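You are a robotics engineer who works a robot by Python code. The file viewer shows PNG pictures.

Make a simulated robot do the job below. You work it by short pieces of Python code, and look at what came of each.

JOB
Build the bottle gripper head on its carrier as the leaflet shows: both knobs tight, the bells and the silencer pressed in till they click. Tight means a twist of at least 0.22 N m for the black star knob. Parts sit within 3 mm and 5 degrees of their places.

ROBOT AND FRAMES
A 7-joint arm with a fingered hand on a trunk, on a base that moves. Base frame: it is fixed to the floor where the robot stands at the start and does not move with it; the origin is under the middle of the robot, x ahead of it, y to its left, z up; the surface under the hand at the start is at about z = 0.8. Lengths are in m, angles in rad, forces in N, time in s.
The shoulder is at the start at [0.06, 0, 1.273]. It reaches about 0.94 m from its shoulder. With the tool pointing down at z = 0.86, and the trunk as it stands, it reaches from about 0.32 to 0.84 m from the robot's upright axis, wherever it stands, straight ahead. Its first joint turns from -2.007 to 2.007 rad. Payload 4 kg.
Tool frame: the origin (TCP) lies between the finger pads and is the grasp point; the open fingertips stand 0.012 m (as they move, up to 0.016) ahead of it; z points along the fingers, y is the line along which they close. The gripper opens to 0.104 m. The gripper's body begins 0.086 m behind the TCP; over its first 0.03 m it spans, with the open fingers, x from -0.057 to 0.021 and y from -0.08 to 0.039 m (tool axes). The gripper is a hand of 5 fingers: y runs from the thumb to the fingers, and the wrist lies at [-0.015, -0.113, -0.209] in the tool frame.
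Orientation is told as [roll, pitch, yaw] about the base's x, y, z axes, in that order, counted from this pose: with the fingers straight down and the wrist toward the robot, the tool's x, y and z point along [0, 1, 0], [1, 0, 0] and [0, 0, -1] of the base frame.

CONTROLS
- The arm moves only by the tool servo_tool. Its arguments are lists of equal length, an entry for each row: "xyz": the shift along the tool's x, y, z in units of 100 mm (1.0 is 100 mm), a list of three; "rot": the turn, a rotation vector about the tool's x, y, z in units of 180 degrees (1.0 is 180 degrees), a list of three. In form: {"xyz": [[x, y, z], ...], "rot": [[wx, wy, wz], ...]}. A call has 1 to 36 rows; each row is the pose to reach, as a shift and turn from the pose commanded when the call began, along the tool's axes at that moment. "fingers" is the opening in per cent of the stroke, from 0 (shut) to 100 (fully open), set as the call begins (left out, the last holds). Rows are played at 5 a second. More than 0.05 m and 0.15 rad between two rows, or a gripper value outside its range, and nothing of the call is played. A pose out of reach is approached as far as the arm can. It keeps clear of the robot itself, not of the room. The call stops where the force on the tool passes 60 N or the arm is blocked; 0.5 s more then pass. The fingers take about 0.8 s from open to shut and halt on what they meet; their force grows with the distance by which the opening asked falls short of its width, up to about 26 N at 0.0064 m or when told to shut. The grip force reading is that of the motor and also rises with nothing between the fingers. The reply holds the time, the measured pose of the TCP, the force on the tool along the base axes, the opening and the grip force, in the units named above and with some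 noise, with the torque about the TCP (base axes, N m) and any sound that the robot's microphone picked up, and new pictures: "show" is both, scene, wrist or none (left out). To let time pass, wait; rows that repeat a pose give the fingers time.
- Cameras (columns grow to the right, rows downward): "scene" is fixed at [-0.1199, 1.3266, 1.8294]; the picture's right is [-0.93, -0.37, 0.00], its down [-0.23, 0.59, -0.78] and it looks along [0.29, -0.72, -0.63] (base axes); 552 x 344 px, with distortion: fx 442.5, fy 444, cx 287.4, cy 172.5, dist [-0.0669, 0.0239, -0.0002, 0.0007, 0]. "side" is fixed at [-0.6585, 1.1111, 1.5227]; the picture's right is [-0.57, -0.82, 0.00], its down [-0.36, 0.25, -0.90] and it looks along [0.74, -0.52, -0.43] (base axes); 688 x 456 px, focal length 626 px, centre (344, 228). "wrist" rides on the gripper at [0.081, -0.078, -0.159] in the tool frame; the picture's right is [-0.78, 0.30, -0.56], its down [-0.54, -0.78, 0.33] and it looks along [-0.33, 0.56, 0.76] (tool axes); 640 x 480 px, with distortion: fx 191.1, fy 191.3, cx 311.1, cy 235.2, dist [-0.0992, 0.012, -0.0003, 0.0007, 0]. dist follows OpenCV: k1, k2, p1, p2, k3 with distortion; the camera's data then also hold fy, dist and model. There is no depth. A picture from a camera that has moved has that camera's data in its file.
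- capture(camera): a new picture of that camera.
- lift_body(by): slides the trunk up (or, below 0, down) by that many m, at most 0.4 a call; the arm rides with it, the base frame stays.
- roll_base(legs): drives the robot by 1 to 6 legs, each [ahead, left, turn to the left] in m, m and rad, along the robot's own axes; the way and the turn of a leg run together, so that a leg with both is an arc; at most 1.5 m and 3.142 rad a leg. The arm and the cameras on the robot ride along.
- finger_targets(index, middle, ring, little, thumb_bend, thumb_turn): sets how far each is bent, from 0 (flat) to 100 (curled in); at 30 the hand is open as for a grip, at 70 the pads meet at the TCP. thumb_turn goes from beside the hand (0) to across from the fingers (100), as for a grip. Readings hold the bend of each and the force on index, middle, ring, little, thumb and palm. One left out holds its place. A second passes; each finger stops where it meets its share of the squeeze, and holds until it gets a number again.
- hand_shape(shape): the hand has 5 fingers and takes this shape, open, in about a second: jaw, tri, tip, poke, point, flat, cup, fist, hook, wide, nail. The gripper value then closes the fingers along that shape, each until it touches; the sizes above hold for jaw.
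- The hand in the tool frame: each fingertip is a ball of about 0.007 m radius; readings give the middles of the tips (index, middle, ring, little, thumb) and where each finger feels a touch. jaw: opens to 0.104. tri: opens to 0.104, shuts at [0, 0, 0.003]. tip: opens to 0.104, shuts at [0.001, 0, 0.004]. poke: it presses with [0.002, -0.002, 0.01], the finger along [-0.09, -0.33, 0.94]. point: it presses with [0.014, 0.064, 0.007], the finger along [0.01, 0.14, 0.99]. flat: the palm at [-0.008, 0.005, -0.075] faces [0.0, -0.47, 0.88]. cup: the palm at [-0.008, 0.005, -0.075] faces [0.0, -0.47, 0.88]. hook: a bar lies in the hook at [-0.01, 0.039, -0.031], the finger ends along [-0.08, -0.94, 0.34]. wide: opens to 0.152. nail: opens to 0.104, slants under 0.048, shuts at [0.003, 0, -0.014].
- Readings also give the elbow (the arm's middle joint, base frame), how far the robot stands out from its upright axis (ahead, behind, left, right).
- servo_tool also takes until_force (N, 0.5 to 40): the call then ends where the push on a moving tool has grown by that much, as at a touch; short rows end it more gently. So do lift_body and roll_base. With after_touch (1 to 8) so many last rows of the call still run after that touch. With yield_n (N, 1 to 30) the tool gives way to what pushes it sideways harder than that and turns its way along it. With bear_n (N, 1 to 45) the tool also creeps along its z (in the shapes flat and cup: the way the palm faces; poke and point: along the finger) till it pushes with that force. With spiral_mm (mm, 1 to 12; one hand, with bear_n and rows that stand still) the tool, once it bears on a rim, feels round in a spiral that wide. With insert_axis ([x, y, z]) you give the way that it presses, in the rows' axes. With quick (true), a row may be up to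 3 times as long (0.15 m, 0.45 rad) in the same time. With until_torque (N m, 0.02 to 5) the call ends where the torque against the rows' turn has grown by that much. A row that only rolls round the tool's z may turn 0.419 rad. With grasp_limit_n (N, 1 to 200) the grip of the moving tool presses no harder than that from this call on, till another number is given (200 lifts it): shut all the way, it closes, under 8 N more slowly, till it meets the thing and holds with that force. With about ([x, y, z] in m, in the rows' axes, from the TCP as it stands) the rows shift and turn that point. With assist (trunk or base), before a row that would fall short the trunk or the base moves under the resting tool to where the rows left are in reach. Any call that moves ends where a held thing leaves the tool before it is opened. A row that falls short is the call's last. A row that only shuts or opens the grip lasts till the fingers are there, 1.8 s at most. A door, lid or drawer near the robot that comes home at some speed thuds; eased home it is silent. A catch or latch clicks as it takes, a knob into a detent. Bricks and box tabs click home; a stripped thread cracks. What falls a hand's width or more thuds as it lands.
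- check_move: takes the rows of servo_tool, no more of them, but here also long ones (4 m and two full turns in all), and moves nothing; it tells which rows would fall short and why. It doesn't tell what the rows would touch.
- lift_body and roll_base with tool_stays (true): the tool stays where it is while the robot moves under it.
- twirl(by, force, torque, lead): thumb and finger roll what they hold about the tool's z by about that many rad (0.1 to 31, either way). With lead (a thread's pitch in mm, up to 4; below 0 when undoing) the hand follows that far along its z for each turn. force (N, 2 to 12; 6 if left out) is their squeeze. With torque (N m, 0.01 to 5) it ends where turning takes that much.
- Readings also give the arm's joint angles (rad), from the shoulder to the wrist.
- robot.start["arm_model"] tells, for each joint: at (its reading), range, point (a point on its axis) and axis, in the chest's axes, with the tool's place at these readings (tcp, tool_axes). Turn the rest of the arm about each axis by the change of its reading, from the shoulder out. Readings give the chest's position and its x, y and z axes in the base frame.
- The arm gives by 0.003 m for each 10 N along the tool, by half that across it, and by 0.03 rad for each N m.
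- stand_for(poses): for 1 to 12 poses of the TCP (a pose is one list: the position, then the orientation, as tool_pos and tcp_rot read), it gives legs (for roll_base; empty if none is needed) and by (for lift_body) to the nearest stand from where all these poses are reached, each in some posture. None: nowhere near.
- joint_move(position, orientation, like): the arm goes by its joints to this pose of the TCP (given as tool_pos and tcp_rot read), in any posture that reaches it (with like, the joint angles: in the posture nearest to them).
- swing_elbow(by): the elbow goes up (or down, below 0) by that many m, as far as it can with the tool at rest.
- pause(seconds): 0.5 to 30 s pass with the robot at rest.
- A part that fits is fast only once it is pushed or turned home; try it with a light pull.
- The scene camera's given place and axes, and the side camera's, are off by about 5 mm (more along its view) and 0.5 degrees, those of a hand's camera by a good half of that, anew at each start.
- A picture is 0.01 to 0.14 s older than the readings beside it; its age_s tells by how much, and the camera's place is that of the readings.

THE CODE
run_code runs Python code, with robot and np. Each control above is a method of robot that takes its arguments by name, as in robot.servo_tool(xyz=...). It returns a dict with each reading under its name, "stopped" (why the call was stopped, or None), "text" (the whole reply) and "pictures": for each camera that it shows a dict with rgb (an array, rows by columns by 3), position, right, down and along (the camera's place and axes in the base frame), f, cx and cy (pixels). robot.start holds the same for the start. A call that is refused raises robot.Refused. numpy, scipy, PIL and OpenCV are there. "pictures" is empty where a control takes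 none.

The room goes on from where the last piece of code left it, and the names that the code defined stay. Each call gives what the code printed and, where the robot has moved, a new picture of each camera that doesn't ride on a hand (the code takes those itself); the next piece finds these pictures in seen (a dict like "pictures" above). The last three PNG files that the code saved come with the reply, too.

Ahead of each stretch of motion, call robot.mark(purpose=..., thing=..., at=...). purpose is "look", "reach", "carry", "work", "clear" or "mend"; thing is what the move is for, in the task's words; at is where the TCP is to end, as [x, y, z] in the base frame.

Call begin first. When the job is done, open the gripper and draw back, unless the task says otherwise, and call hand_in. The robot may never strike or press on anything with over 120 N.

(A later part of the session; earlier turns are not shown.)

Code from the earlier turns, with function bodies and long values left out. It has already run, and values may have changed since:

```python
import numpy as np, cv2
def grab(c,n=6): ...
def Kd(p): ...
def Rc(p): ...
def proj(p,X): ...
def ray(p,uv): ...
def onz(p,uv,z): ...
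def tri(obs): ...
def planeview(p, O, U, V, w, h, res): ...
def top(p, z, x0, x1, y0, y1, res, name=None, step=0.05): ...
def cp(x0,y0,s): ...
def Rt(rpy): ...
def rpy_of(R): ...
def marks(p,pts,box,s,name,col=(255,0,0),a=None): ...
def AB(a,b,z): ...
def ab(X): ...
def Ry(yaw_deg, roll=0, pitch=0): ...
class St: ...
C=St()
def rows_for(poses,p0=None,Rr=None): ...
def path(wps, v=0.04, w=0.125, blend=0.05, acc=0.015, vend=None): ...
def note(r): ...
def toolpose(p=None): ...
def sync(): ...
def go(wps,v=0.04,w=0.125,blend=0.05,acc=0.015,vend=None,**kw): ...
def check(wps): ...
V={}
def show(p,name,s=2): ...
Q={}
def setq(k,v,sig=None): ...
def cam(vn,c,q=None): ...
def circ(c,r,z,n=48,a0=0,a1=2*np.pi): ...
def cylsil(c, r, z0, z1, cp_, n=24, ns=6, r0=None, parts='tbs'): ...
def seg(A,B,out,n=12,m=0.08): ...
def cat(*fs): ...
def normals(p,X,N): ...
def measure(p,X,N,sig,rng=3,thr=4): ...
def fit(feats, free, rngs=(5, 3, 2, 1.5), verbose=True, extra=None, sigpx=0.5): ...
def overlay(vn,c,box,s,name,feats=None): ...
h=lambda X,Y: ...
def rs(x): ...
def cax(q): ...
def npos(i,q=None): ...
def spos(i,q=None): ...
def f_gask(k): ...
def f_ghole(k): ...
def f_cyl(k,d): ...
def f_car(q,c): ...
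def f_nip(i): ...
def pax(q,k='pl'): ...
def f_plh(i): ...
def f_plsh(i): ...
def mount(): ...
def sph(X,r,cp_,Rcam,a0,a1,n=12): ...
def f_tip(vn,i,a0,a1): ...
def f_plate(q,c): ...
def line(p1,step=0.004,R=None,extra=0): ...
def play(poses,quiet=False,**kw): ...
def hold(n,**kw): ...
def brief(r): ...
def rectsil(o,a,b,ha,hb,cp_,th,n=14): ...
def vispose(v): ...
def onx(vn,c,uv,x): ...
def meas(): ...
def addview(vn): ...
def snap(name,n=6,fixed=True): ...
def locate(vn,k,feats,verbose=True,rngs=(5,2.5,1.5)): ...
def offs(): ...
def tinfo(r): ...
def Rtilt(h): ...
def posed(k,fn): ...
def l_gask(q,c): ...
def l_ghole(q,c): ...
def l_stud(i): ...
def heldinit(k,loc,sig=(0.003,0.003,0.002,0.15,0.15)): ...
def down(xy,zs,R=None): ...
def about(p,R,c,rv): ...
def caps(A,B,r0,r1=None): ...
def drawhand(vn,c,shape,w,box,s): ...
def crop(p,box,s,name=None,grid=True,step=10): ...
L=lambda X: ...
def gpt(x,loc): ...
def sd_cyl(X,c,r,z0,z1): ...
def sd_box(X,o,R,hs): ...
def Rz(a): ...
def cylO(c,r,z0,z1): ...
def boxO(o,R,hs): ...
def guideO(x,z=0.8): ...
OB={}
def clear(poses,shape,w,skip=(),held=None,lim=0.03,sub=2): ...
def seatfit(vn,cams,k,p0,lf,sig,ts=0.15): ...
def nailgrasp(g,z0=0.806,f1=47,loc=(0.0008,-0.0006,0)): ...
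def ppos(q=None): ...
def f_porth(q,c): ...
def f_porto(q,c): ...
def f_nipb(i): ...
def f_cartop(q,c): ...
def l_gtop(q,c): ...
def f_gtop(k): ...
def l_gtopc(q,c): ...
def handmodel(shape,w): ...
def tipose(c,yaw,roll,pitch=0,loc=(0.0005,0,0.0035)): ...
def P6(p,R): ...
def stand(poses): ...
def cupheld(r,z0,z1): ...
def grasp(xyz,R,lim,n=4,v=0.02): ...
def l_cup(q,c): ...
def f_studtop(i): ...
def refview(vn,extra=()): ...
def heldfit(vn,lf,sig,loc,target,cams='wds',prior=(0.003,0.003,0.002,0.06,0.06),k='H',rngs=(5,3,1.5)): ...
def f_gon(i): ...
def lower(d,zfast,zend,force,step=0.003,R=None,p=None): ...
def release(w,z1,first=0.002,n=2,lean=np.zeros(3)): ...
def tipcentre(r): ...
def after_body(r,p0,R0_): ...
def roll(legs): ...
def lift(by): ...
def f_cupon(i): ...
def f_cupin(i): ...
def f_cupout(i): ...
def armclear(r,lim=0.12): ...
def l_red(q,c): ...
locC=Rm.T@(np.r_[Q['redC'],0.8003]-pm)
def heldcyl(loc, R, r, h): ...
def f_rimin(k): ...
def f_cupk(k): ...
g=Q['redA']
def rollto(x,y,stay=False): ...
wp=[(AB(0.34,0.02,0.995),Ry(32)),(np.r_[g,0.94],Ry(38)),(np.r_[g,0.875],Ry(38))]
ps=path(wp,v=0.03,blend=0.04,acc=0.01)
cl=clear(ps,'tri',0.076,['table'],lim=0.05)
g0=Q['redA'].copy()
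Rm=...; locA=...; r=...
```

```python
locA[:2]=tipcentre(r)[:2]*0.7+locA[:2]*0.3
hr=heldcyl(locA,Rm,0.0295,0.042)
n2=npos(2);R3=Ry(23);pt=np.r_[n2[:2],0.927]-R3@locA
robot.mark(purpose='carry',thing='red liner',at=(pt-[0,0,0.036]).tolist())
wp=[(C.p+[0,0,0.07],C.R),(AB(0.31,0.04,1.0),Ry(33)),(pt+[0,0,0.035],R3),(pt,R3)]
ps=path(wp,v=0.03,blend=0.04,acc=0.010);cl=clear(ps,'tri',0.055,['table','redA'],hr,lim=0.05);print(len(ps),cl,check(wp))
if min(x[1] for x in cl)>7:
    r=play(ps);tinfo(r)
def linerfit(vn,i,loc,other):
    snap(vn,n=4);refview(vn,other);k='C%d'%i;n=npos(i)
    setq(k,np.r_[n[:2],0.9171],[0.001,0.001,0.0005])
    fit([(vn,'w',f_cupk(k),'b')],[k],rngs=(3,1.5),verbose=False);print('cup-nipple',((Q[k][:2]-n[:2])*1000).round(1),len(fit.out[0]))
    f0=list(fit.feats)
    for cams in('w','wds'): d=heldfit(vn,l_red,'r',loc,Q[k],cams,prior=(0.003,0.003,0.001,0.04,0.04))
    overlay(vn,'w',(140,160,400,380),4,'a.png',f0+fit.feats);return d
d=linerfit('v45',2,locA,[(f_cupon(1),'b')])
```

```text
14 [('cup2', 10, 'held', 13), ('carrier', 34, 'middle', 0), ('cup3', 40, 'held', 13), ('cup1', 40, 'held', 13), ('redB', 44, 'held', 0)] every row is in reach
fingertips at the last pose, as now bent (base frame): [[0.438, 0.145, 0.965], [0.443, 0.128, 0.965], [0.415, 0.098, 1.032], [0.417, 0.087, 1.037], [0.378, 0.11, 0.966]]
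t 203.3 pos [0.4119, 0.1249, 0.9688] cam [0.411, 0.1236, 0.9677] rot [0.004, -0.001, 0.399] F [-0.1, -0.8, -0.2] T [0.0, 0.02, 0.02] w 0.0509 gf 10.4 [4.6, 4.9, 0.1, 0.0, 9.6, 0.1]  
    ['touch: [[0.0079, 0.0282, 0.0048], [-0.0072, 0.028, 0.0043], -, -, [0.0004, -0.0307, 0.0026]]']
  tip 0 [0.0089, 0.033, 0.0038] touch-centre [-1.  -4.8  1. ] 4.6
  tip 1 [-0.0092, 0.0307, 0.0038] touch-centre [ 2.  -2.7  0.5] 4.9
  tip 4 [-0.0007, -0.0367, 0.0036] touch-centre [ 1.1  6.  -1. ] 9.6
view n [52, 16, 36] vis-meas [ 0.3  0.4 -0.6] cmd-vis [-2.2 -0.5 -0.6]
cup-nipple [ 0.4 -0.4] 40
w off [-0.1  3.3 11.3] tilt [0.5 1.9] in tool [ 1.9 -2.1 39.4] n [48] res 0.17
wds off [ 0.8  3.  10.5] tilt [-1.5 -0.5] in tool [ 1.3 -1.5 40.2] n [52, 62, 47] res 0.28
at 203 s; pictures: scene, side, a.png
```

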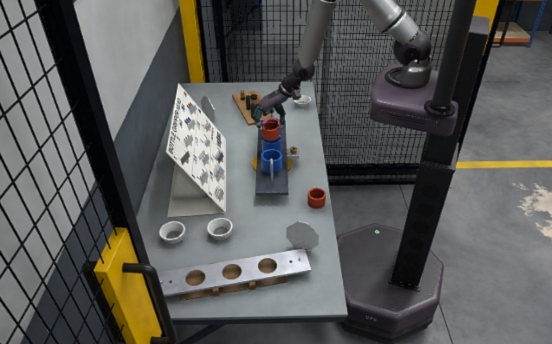

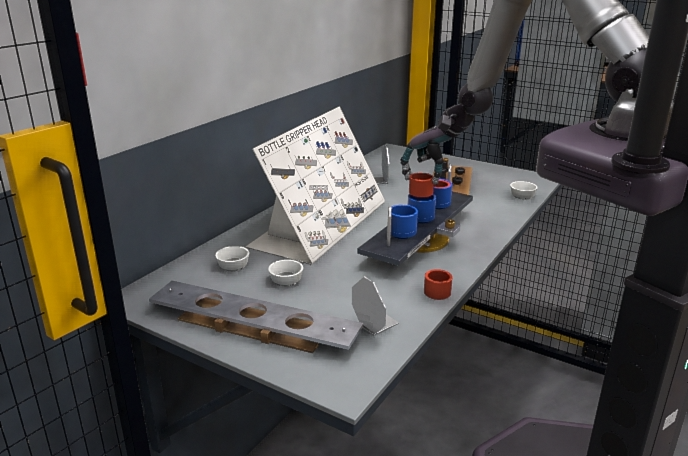

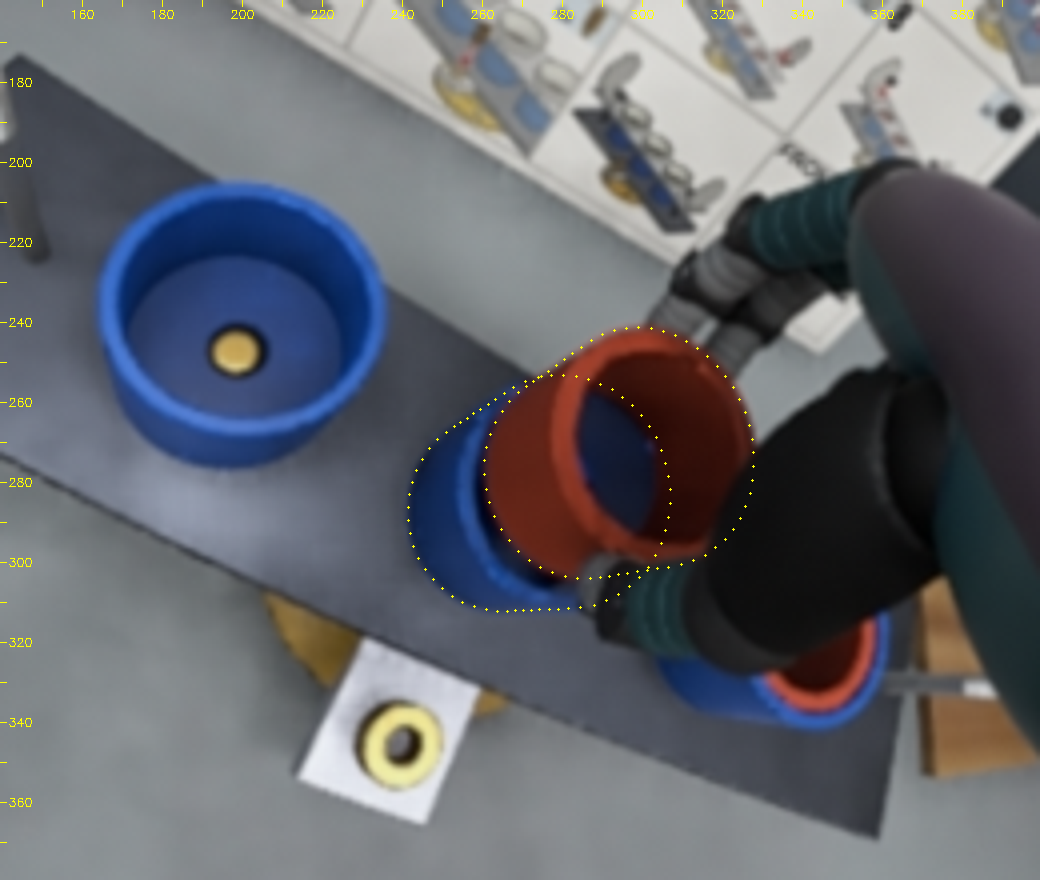

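```python
import inspect
print(C.p, meas())
```

```text
[0.40973583 0.12441448 0.96725853] (array([0.41162437, 0.12451424, 0.96847608]), array([[-3.89210956e-01,  9.21147176e-01, -1.64706248e-03],
       [ 9.21138997e-01,  3.89214441e-01,  3.88173016e-03],
       [ 4.21670527e-03, -6.36157262e-06, -9.99991110e-01]]))
at 203 s; pictures: none, as the robot has not moved
```

```python
robot.mark(purpose="carry",thing="red liner into the middle blue cup",at=[0.411,0.121,0.929])
z0=C.p[2]
r=lower([0.0005,0.003], z0-0.006, z0-0.042, 5, step=0.0025)
print(C.p, meas()[0])
snap('v46')
p=cam('v46','w')
show(p['rgb']) if False else None
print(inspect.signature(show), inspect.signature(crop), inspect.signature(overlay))
from PIL import Image
Image.fromarray(V['v46']['w']['rgb']).resize((1280,960),Image.BICUBIC).save('w.png')
```

```text
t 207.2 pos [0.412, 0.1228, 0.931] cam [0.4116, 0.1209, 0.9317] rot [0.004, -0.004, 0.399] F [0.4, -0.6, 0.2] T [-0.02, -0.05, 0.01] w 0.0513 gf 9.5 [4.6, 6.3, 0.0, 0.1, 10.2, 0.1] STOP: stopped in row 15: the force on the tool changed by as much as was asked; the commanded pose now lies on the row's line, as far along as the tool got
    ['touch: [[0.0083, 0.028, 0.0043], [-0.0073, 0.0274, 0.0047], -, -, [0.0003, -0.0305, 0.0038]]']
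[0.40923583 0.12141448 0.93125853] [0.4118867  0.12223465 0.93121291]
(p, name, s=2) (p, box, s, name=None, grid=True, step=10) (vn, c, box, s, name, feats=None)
at 207 s; pictures: scene, side, w.png
```

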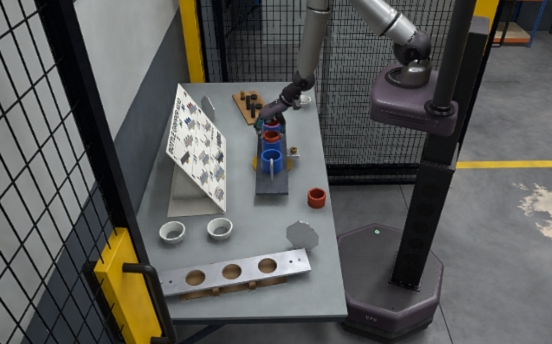

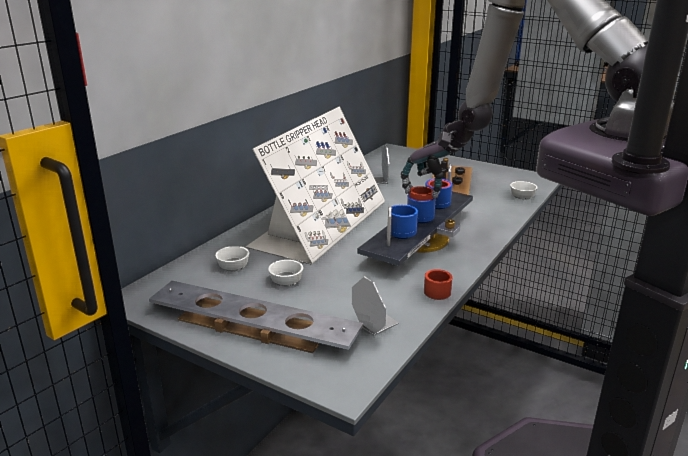

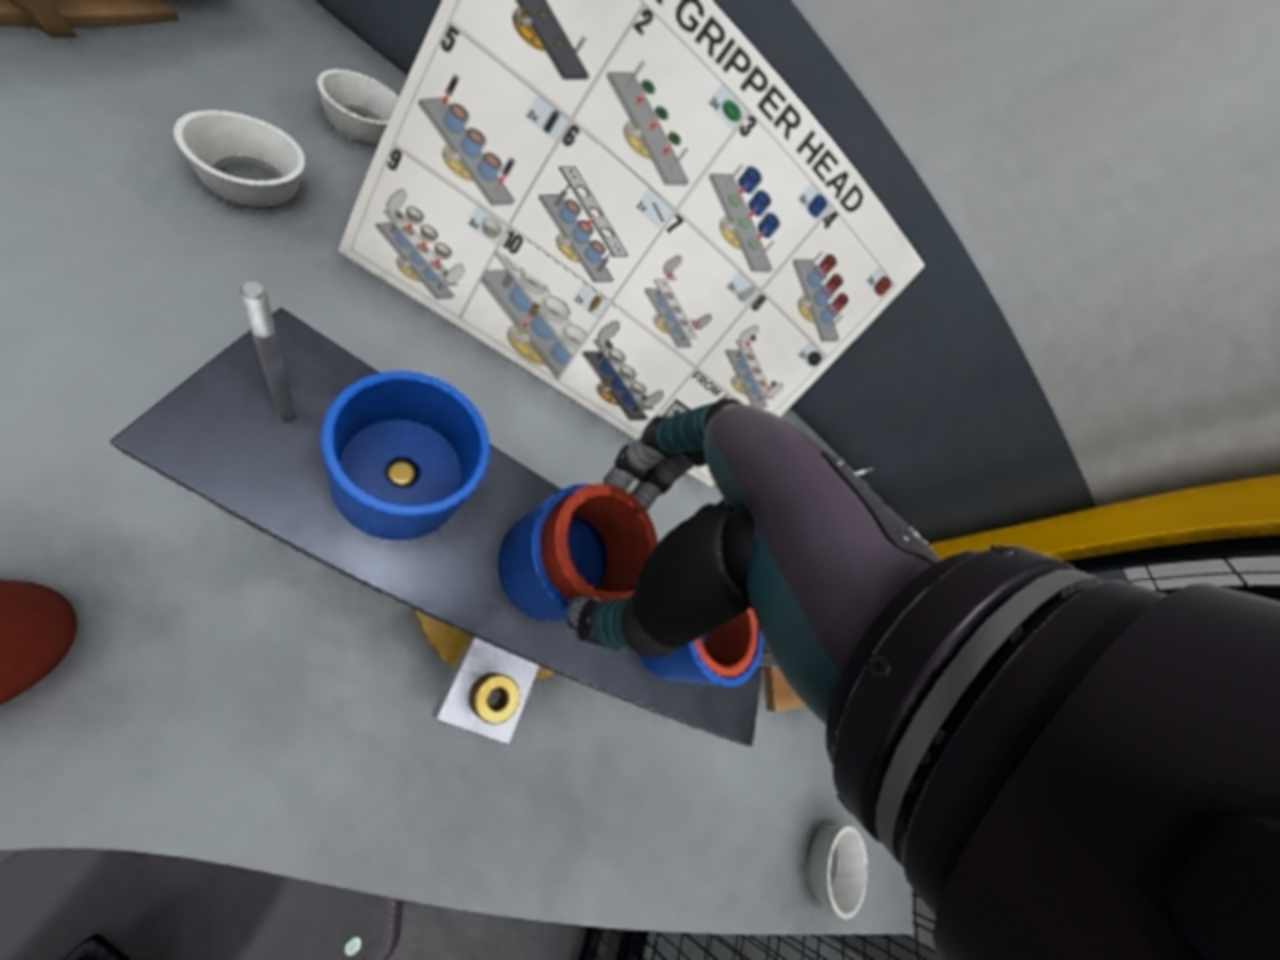

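```python
OB.pop('redA',None)
p0=C.p.copy()
gB_=np.array([Q['redB'][0],Q['redB'][1],0.862])
RB=Ry(50)
wps=[(p0+[0,0,0.003],C.R),(p0+[0,0,0.05],C.R),(np.array([0.30,0.19,0.985]),Ry(35)),(np.array([gB_[0],gB_[1],0.93]),RB),(gB_,RB)]
ps=path(wps,v=0.035)
print(len(ps)); print(clear(ps[2:],'tri',0.08,lim=0.04))
print(check(wps))
```

```text
13
[('redB', 17, 'index', 10), ('carrier', 36, 'middle', 10), ('stud1', 38, 'middle', 4.5)]
would fall short: row 4, 5 (row 4: the arm would meet the robot's body; short by 0.007 m and 0.017 rad; the last pose is in reach with the trunk moved by 0.05 m; with assist the robot looks for a place from which the rows are in reach)
fingertips at the last pose, as now bent (base frame): [[0.203, 0.296, 0.859], [0.216, 0.283, 0.859], [0.206, 0.246, 0.929], [0.214, 0.237, 0.934], [0.166, 0.238, 0.86]]
at 207 s; pictures: scene, side
```

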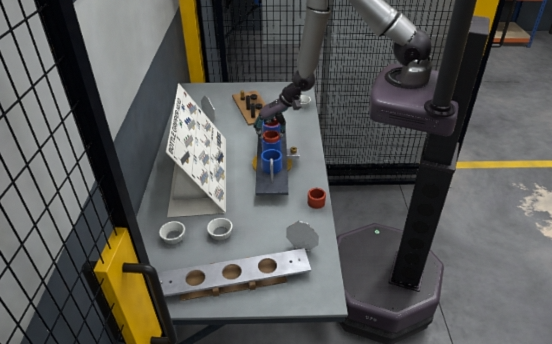

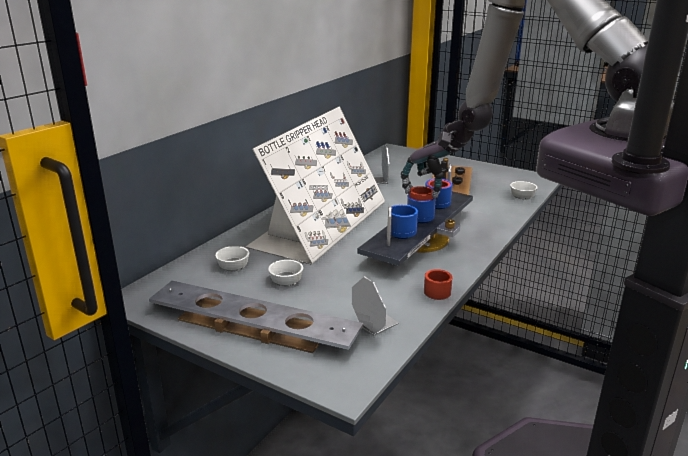

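```python
for yw in (60,70,80,90,100):
    RB=Ry(yw)
    wps=[(p0+[0,0,0.003],C.R),(p0+[0,0,0.05],C.R),(np.array([0.30,0.19,0.985]),Ry((23+yw)/2)),(np.array([gB_[0],gB_[1],0.93]),RB),(gB_,RB),(gB_-[0,0,0.03],RB)]
    print(yw, clear(path(wps,v=0.035)[2:],'tri',0.08,lim=0.05,skip=('redB',)))
    check(wps)
```

```text
60 [('table', 20, 'index', 11), ('stud1', 37, 'middle', 4.5), ('carrier', 40, 'middle', 11), ('cup1', 49, 'middle', 3.5)]
70 [('table', 20, 'index', 11), ('stud1', 37, 'middle', 4), ('carrier', 48, 'little', 11), ('cup1', 49, 'middle', 3.5)]
80 [('table', 20, 'index', 11), ('stud1', 37, 'middle', 4), ('carrier', 46, 'little', 11)]
90 [('table', 20, 'index', 13), ('stud1', 38, 'middle', 5), ('carrier', 44, 'little', 13)]
100 [('table', 20, 'index', 14), ('stud1', 38, 'middle', 5.5), ('carrier', 45, 'little', 14)]
at 207 s; pictures: scene, side
```

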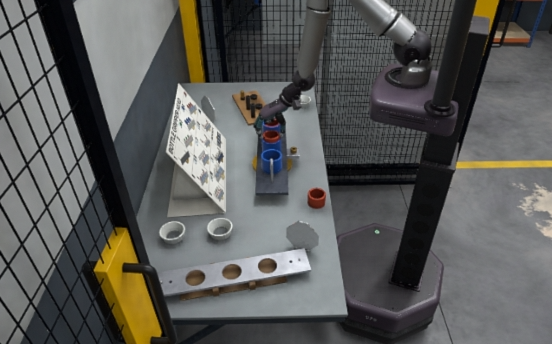

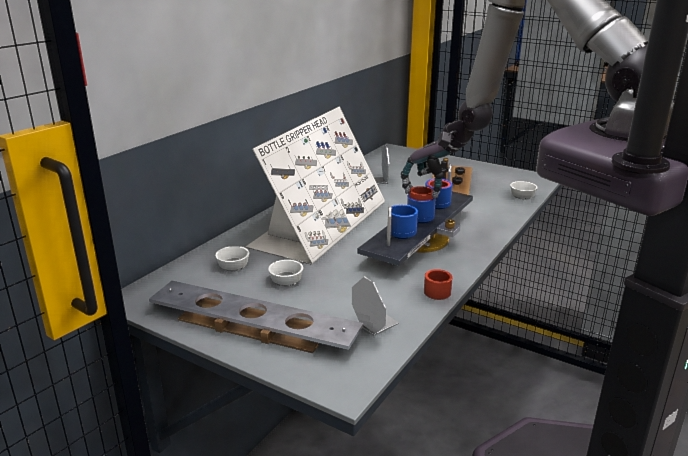

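```python
for yw in (0,20,35,60,70,80,90,100):
    RB=Ry(yw)
    wps=[(p0+[0,0,0.003],C.R),(p0+[0,0,0.05],C.R),(np.array([0.30,0.19,0.985]),Ry((23+yw)/2)),(np.array([gB_[0],gB_[1],0.90]),RB),(gB_,RB),(gB_-[0,0,0.03],RB)]
    print(yw, check(wps).split('\n')[0])
```

```text
0 every row is in reach
20 every row is in reach
35 would fall short: row 4, 5, 6 (row 4: the arm would meet the robot's body; short by 0.04 m and 0.035 rad; another posture of the arm reaches the last pose; with assist the robot looks for a place from which the rows are in reach)
60 every row is in reach
70 every row is in reach
80 every row is in reach
90 every row is in reach
100 every row is in reach
at 207 s; pictures: scene, side
```

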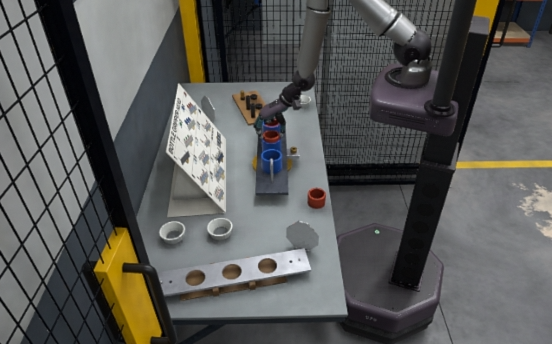

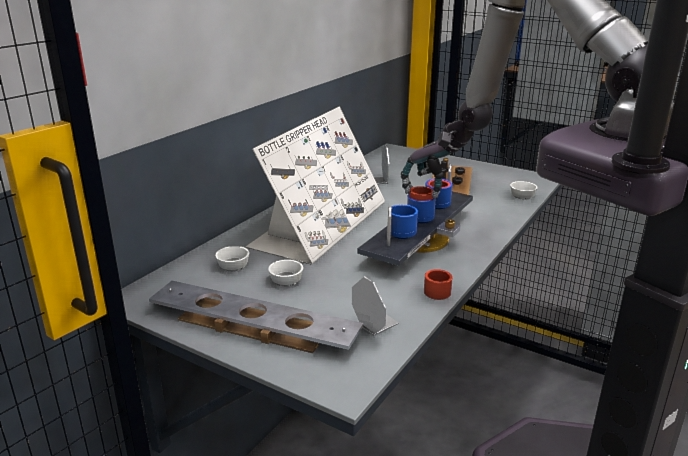

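```python
robot.mark(purpose="clear",thing="red liner in the middle cup",at=[0.409,0.121,0.94])
p0=C.p.copy()
r=play([(p0+[0,0,0.001],C.R),(p0+[0,0,0.002],C.R),(p0+[0,0,0.003],C.R)],fingers=76)
RB=Ry(68)
robot.mark(purpose="reach",thing="last red liner",at=[0.187,0.264,0.862])
wps=[(p0+[0,0,0.05],C.R),(np.array([0.29,0.18,0.985]),Ry(50)),(np.array([gB_[0],gB_[1],0.905]),RB),(gB_,RB)]
r=go(wps,v=0.035,fingers=80)
snap('v47')
print(locate('v47','redB',[(f_cyl('redB','rd'),'r')]))
show(V['v47']['w'],'w')
```

```text
t 208.3 pos [0.4107, 0.1215, 0.9331] cam [0.4108, 0.1203, 0.9339] rot [0.005, -0.004, 0.399] F [-0.2, -0.6, -0.4] T [0.01, 0.02, 0.0] w 0.0806 gf 0.1 [0.0, 0.0, 0.0, 0.1, 0.0, 0.0]  
t 211.5 pos [0.1897, 0.2647, 0.8619] cam [0.1899, 0.265, 0.8613] rot [0.002, -0.003, 1.182] F [-0.2, -0.3, -0.1] T [0.0, -0.01, -0.03] w 0.0846 gf 0.2 [0.0, 0.0, 0.0, 0.1, 0.0, 0.1]  
n 52 med|e| 0.169
  redB [0.1867 0.2646] +- [0.2 0.1]
[0.18671574 0.264556  ]
Traceback (most recent call last):
  File "code85", line 10, in <module>
    show(V['v47']['w'],'w')
    ~~~~^^^^^^^^^^^^^^^^^^^
  File "code9", line 9, in show
    im=Image.fromarray(p['rgb']); im.resize((im.width*s,im.height*s),Image.BICUBIC).save(name)
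                                  ~~~~~~~~~~~~~~~~~~~~~~~~~~~~~~~~~~~~~~~~~~~~~~~~~~~~~~^^^^^^
ValueError: unknown file extension:
at 212 s; pictures: scene, side
```

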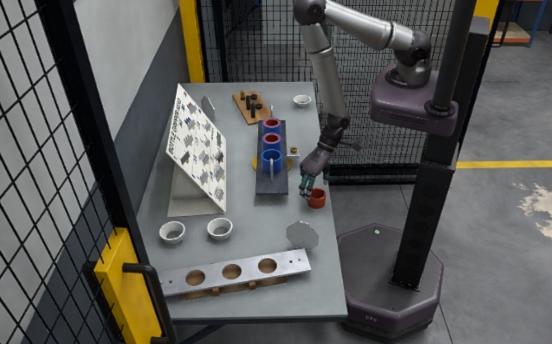

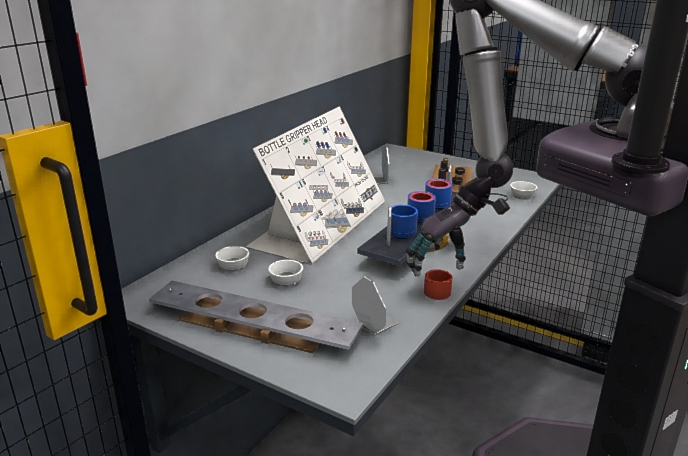

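```python
show(V['v47']['w'],'w.png')
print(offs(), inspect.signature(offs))
o=meas()[0]-C.p
tg=np.array([Q['redB'][0]-o[0],Q['redB'][1]-o[1],0.836])
robot.mark(purpose="reach",thing="last red liner",at=[0.187,0.2646,0.836])
r=grasp(tg,C.R,10)
print(tinfo(r)); print(tipcentre(r))
```

```text
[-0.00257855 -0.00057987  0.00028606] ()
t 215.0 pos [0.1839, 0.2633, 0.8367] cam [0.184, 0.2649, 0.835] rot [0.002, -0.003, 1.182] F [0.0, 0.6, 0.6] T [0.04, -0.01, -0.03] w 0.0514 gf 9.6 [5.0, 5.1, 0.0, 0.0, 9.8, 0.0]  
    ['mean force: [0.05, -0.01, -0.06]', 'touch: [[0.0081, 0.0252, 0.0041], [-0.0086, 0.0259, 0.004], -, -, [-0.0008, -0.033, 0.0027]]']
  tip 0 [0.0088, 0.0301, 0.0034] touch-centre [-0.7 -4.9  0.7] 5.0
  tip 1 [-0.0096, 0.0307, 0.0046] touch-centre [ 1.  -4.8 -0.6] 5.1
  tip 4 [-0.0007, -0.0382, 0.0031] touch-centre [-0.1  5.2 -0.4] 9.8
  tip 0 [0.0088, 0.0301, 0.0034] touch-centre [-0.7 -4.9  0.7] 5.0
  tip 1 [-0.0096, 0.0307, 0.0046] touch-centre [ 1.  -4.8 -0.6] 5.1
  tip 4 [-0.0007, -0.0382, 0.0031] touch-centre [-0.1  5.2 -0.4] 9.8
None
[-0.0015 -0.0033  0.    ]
at 215 s; pictures: scene, side, w.png
```

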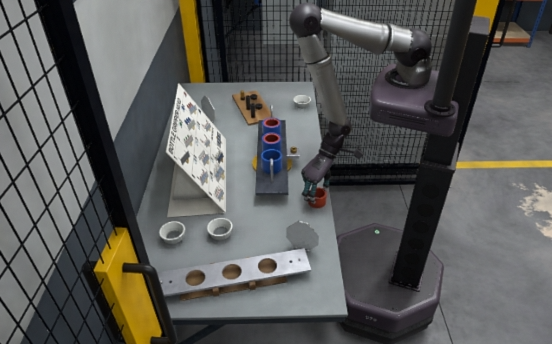

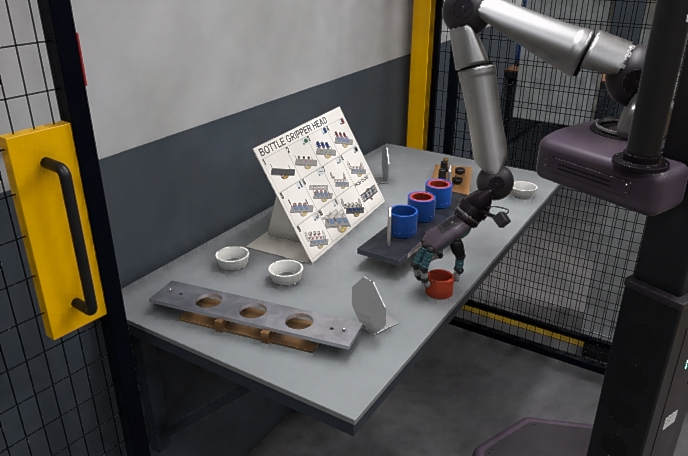

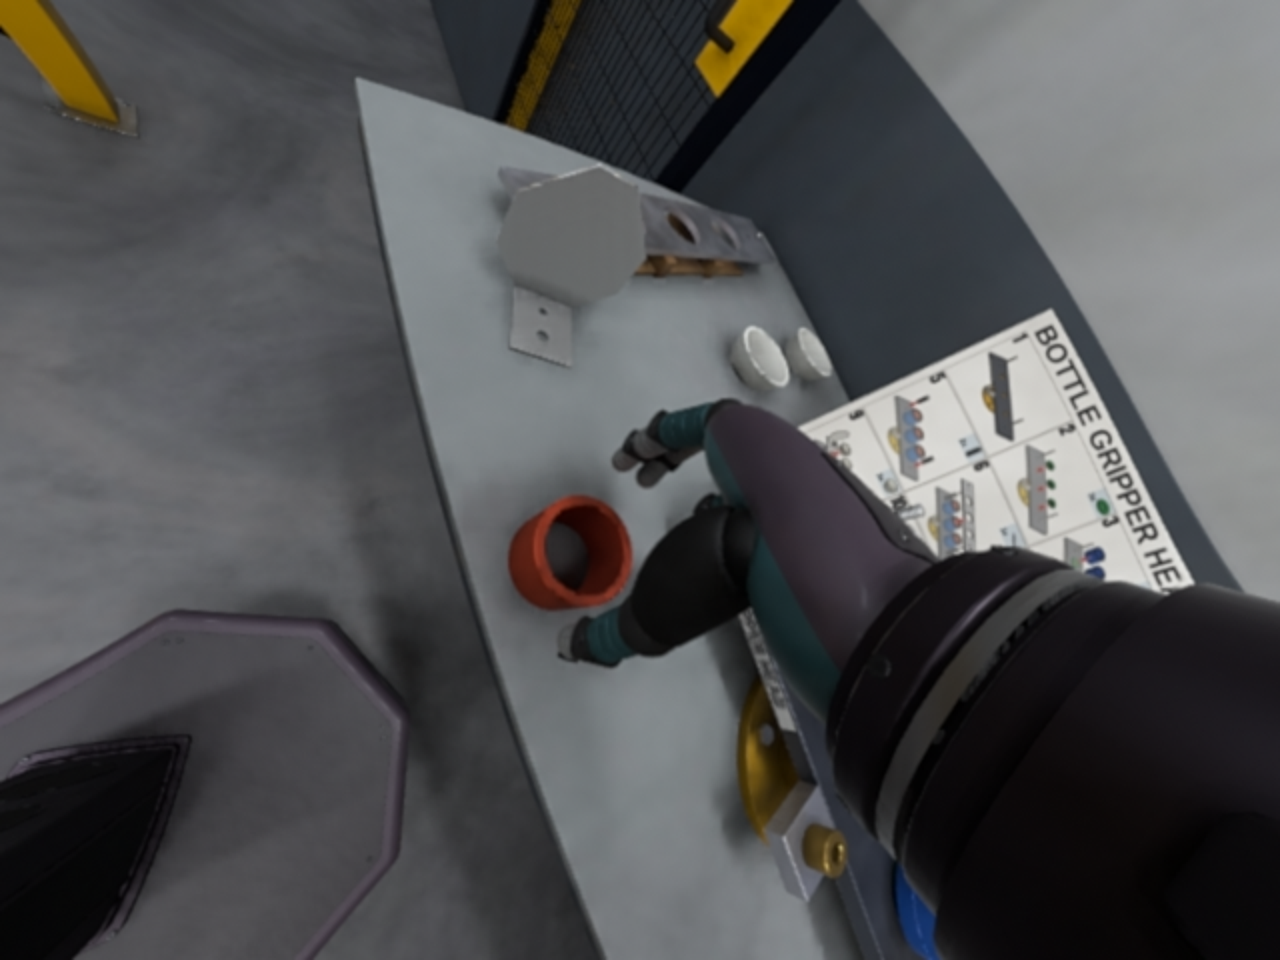

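```python
print(locA, locC)
OB.pop('redB',None)
locB=np.array([-0.0008,-0.0033,0.0358])
RT=Ry(30)
tgt=np.array([Q['C1'][0],Q['C1'][1],0.9171+0.0095])-RT@locB
p0=C.p.copy()
wps=[(p0+[0,0,0.04],C.R),(np.array([0.225,0.235,0.975]),Ry(58)),(np.array([0.31,0.205,0.995]),Ry(40)),(tgt+[-0.002,-0.001,0.02],RT),(tgt+[-0.002,-0.001,0],RT)]
ps=path(wps,v=0.03)
print(len(ps),clear(ps,'tri',0.052,lim=0.04,held=heldcyl(locB,None,0.0294,0.0416) if False else None))
print(check(wps).split('\n')[0])
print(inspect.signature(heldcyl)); 
try: print(clear(ps[1:],'tri',0.052,lim=0.04,held=heldcyl(locB,RT,0.0294,0.0416)))
except Exception as e: print('E',e)
```

```text
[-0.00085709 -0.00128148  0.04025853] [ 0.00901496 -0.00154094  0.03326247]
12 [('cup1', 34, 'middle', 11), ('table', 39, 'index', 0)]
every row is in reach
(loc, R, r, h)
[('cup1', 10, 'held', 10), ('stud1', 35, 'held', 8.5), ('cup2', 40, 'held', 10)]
at 215 s; pictures: scene, side
```

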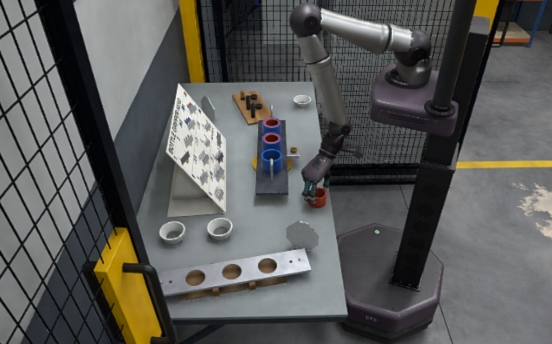

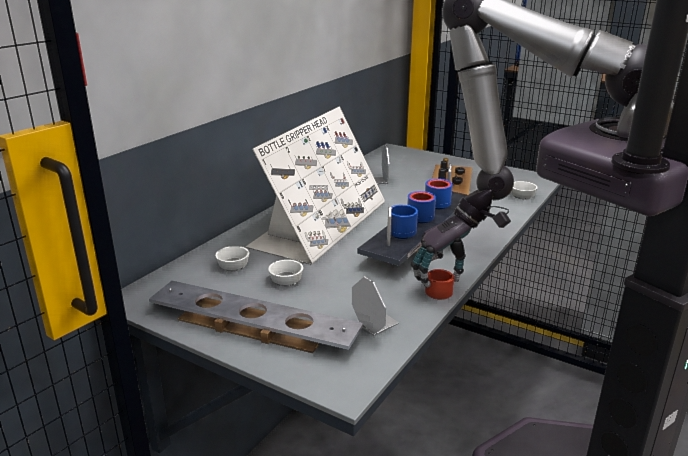

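```python
print(check(ps).split('\n')[0])
robot.mark(purpose="carry",thing="last red liner into the left blue cup",at=[round(float(x),3) for x in tgt])
r=play(ps)
snap('v48')
d=linerfit('v48',1,locB,[(f_cupon(2),'b')])
print(d)
```

```text
every row is in reach
t 217.9 pos [0.3735, 0.2161, 0.9626] cam [0.3733, 0.2159, 0.9622] rot [0.006, 0.003, 0.516] F [0.1, -0.2, -0.8] T [0.01, -0.01, -0.02] w 0.0513 gf 10.0 [4.8, 4.9, 0.0, 0.1, 9.6, 0.0]  
    ['touch: [[0.0078, 0.0245, 0.0039], [-0.0075, 0.0255, 0.0039], -, -, [-0.001, -0.0333, 0.0031]]']
view n [49, 11, 20] vis-meas [ 0.2  0.1 -0.2] cmd-vis [-3.6  1.4  0.1]
cup-nipple [ 0.5 -0. ] 51
w off [ 1.1 -3.5 10. ] tilt [0.6 1.8] in tool [-1.9 -3.7 35.2] n [42] res 0.16
wds off [ 2.2 -3.9  8.6] tilt [-0.8 -0.7] in tool [-2.8 -2.9 36.6] n [42, 63, 47] res 0.3
[ 0.00216259 -0.00389245  0.00858073]
at 218 s; pictures: scene, side, a.png
```

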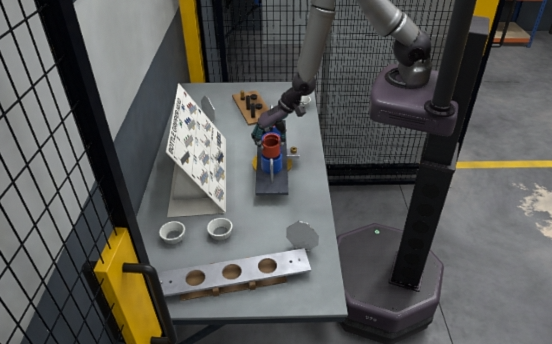

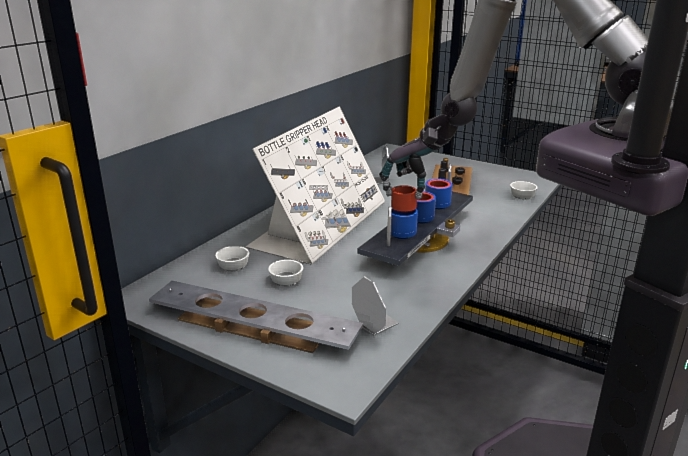

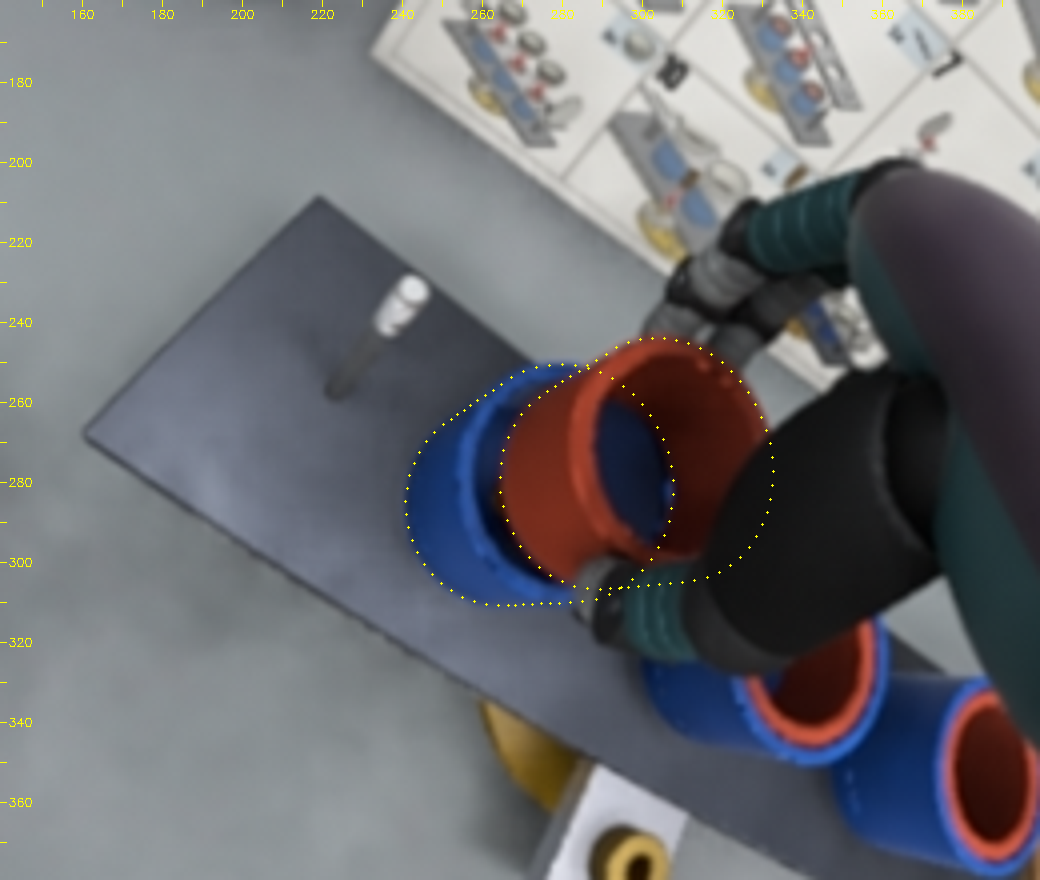

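```python
z0=C.p[2]
r=lower([0.0019,-0.0037], z0-0.005, z0-0.036, 5, step=0.0025)
print(C.p)
snap('v49')
show(V['v49']['w'],'w.png')
```

```text
t 220.9 pos [0.3703, 0.2217, 0.9289] cam [0.3704, 0.2225, 0.9304] rot [0.003, -0.003, 0.517] F [0.2, 1.1, 3.8] T [0.1, -0.09, 0.05] w 0.0516 gf 9.8 [4.8, 9.2, 0.1, 0.0, 9.8, 0.0]  
    ['touch: [[0.0079, 0.0246, 0.004], [-0.0089, 0.0272, 0.0069], -, -, [-0.0014, -0.033, 0.003]]']
[0.36821233 0.22131453 0.9274    ]
at 221 s; pictures: scene, side, w.png
```

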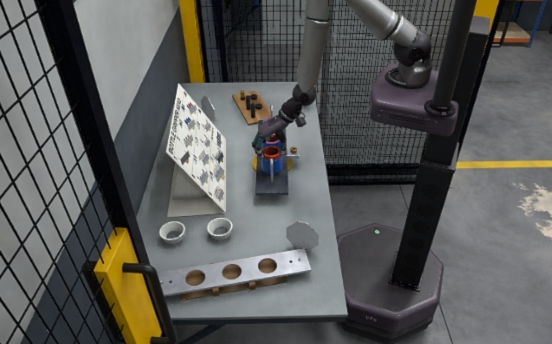

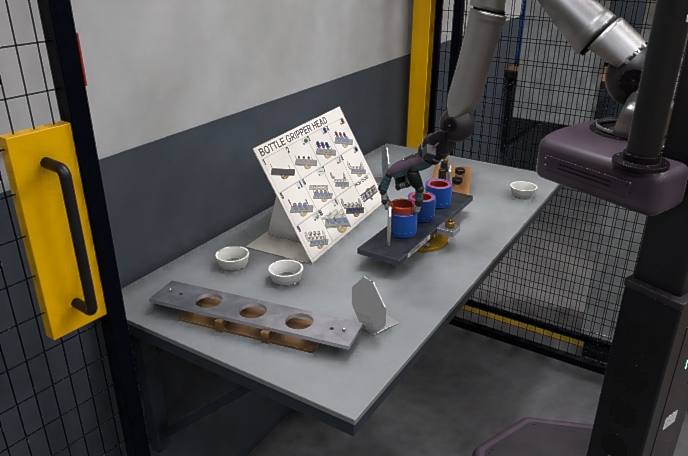

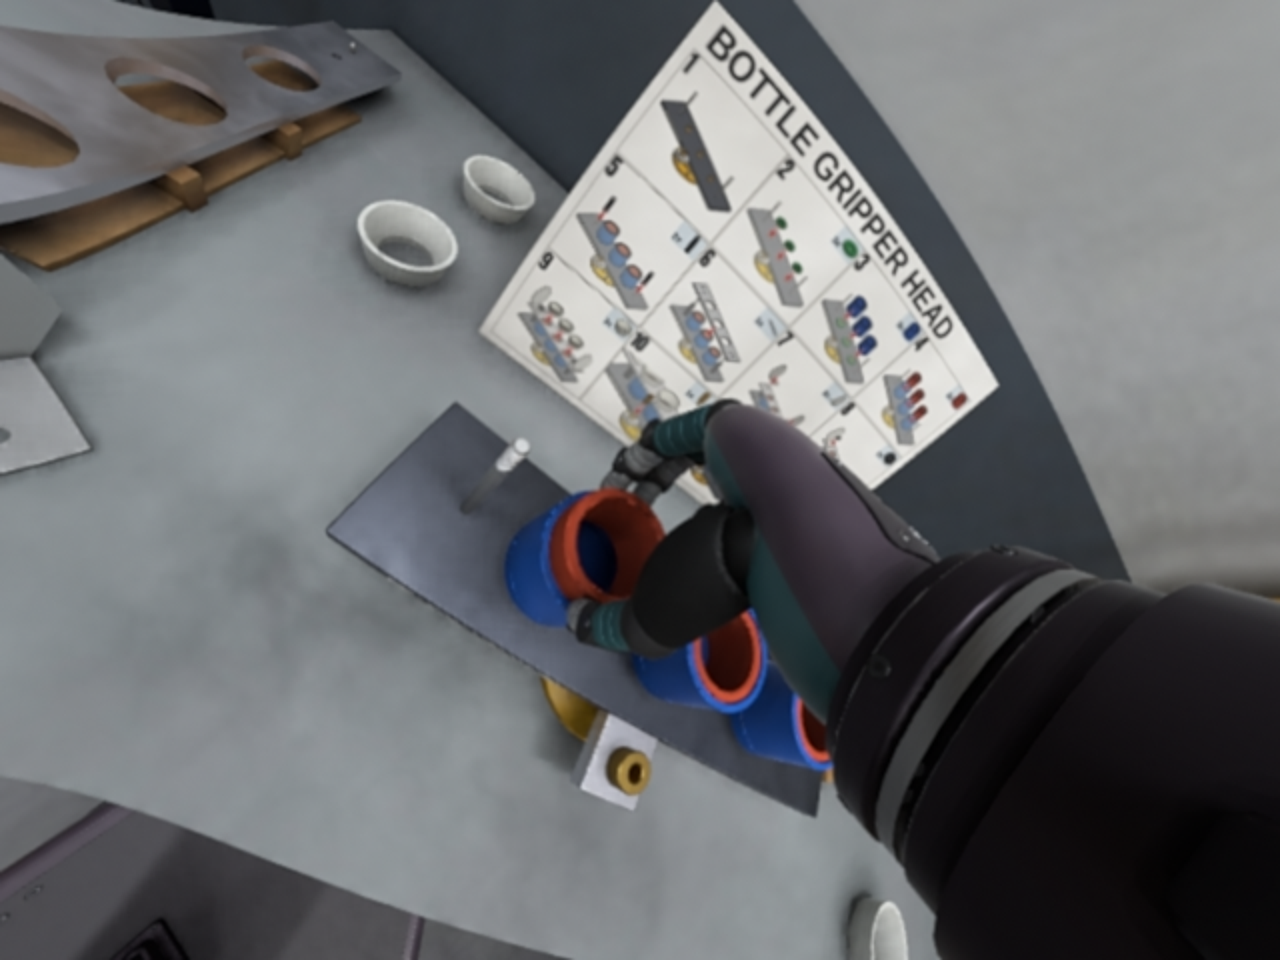

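```python
ims=[]
for vn in ('v32','v35','v36'):
    p=cam(vn,'w')
    uv=proj(p,np.array([[0.655,-0.21,0.83]]))[0]
    print(vn,uv, p['position'] if 'position' in p else p.keys())
    x0,y0=int(uv[0]-55),int(uv[1]-50)
    crop(p,(x0,y0,x0+110,y0+100),9,vn+'.png')
```

```text
v32 [309.35896076 140.41390787] [ 0.3396362  -0.12416961  1.03836887]
v35 [299.44089874 311.73058221] [ 0.59275736 -0.02337355  1.1662733 ]
v36 [294.11017772 478.50477018] [ 0.78727793 -0.06478702  1.03704858]
at 221 s; pictures: v32.png, v35.png, v36.png
```

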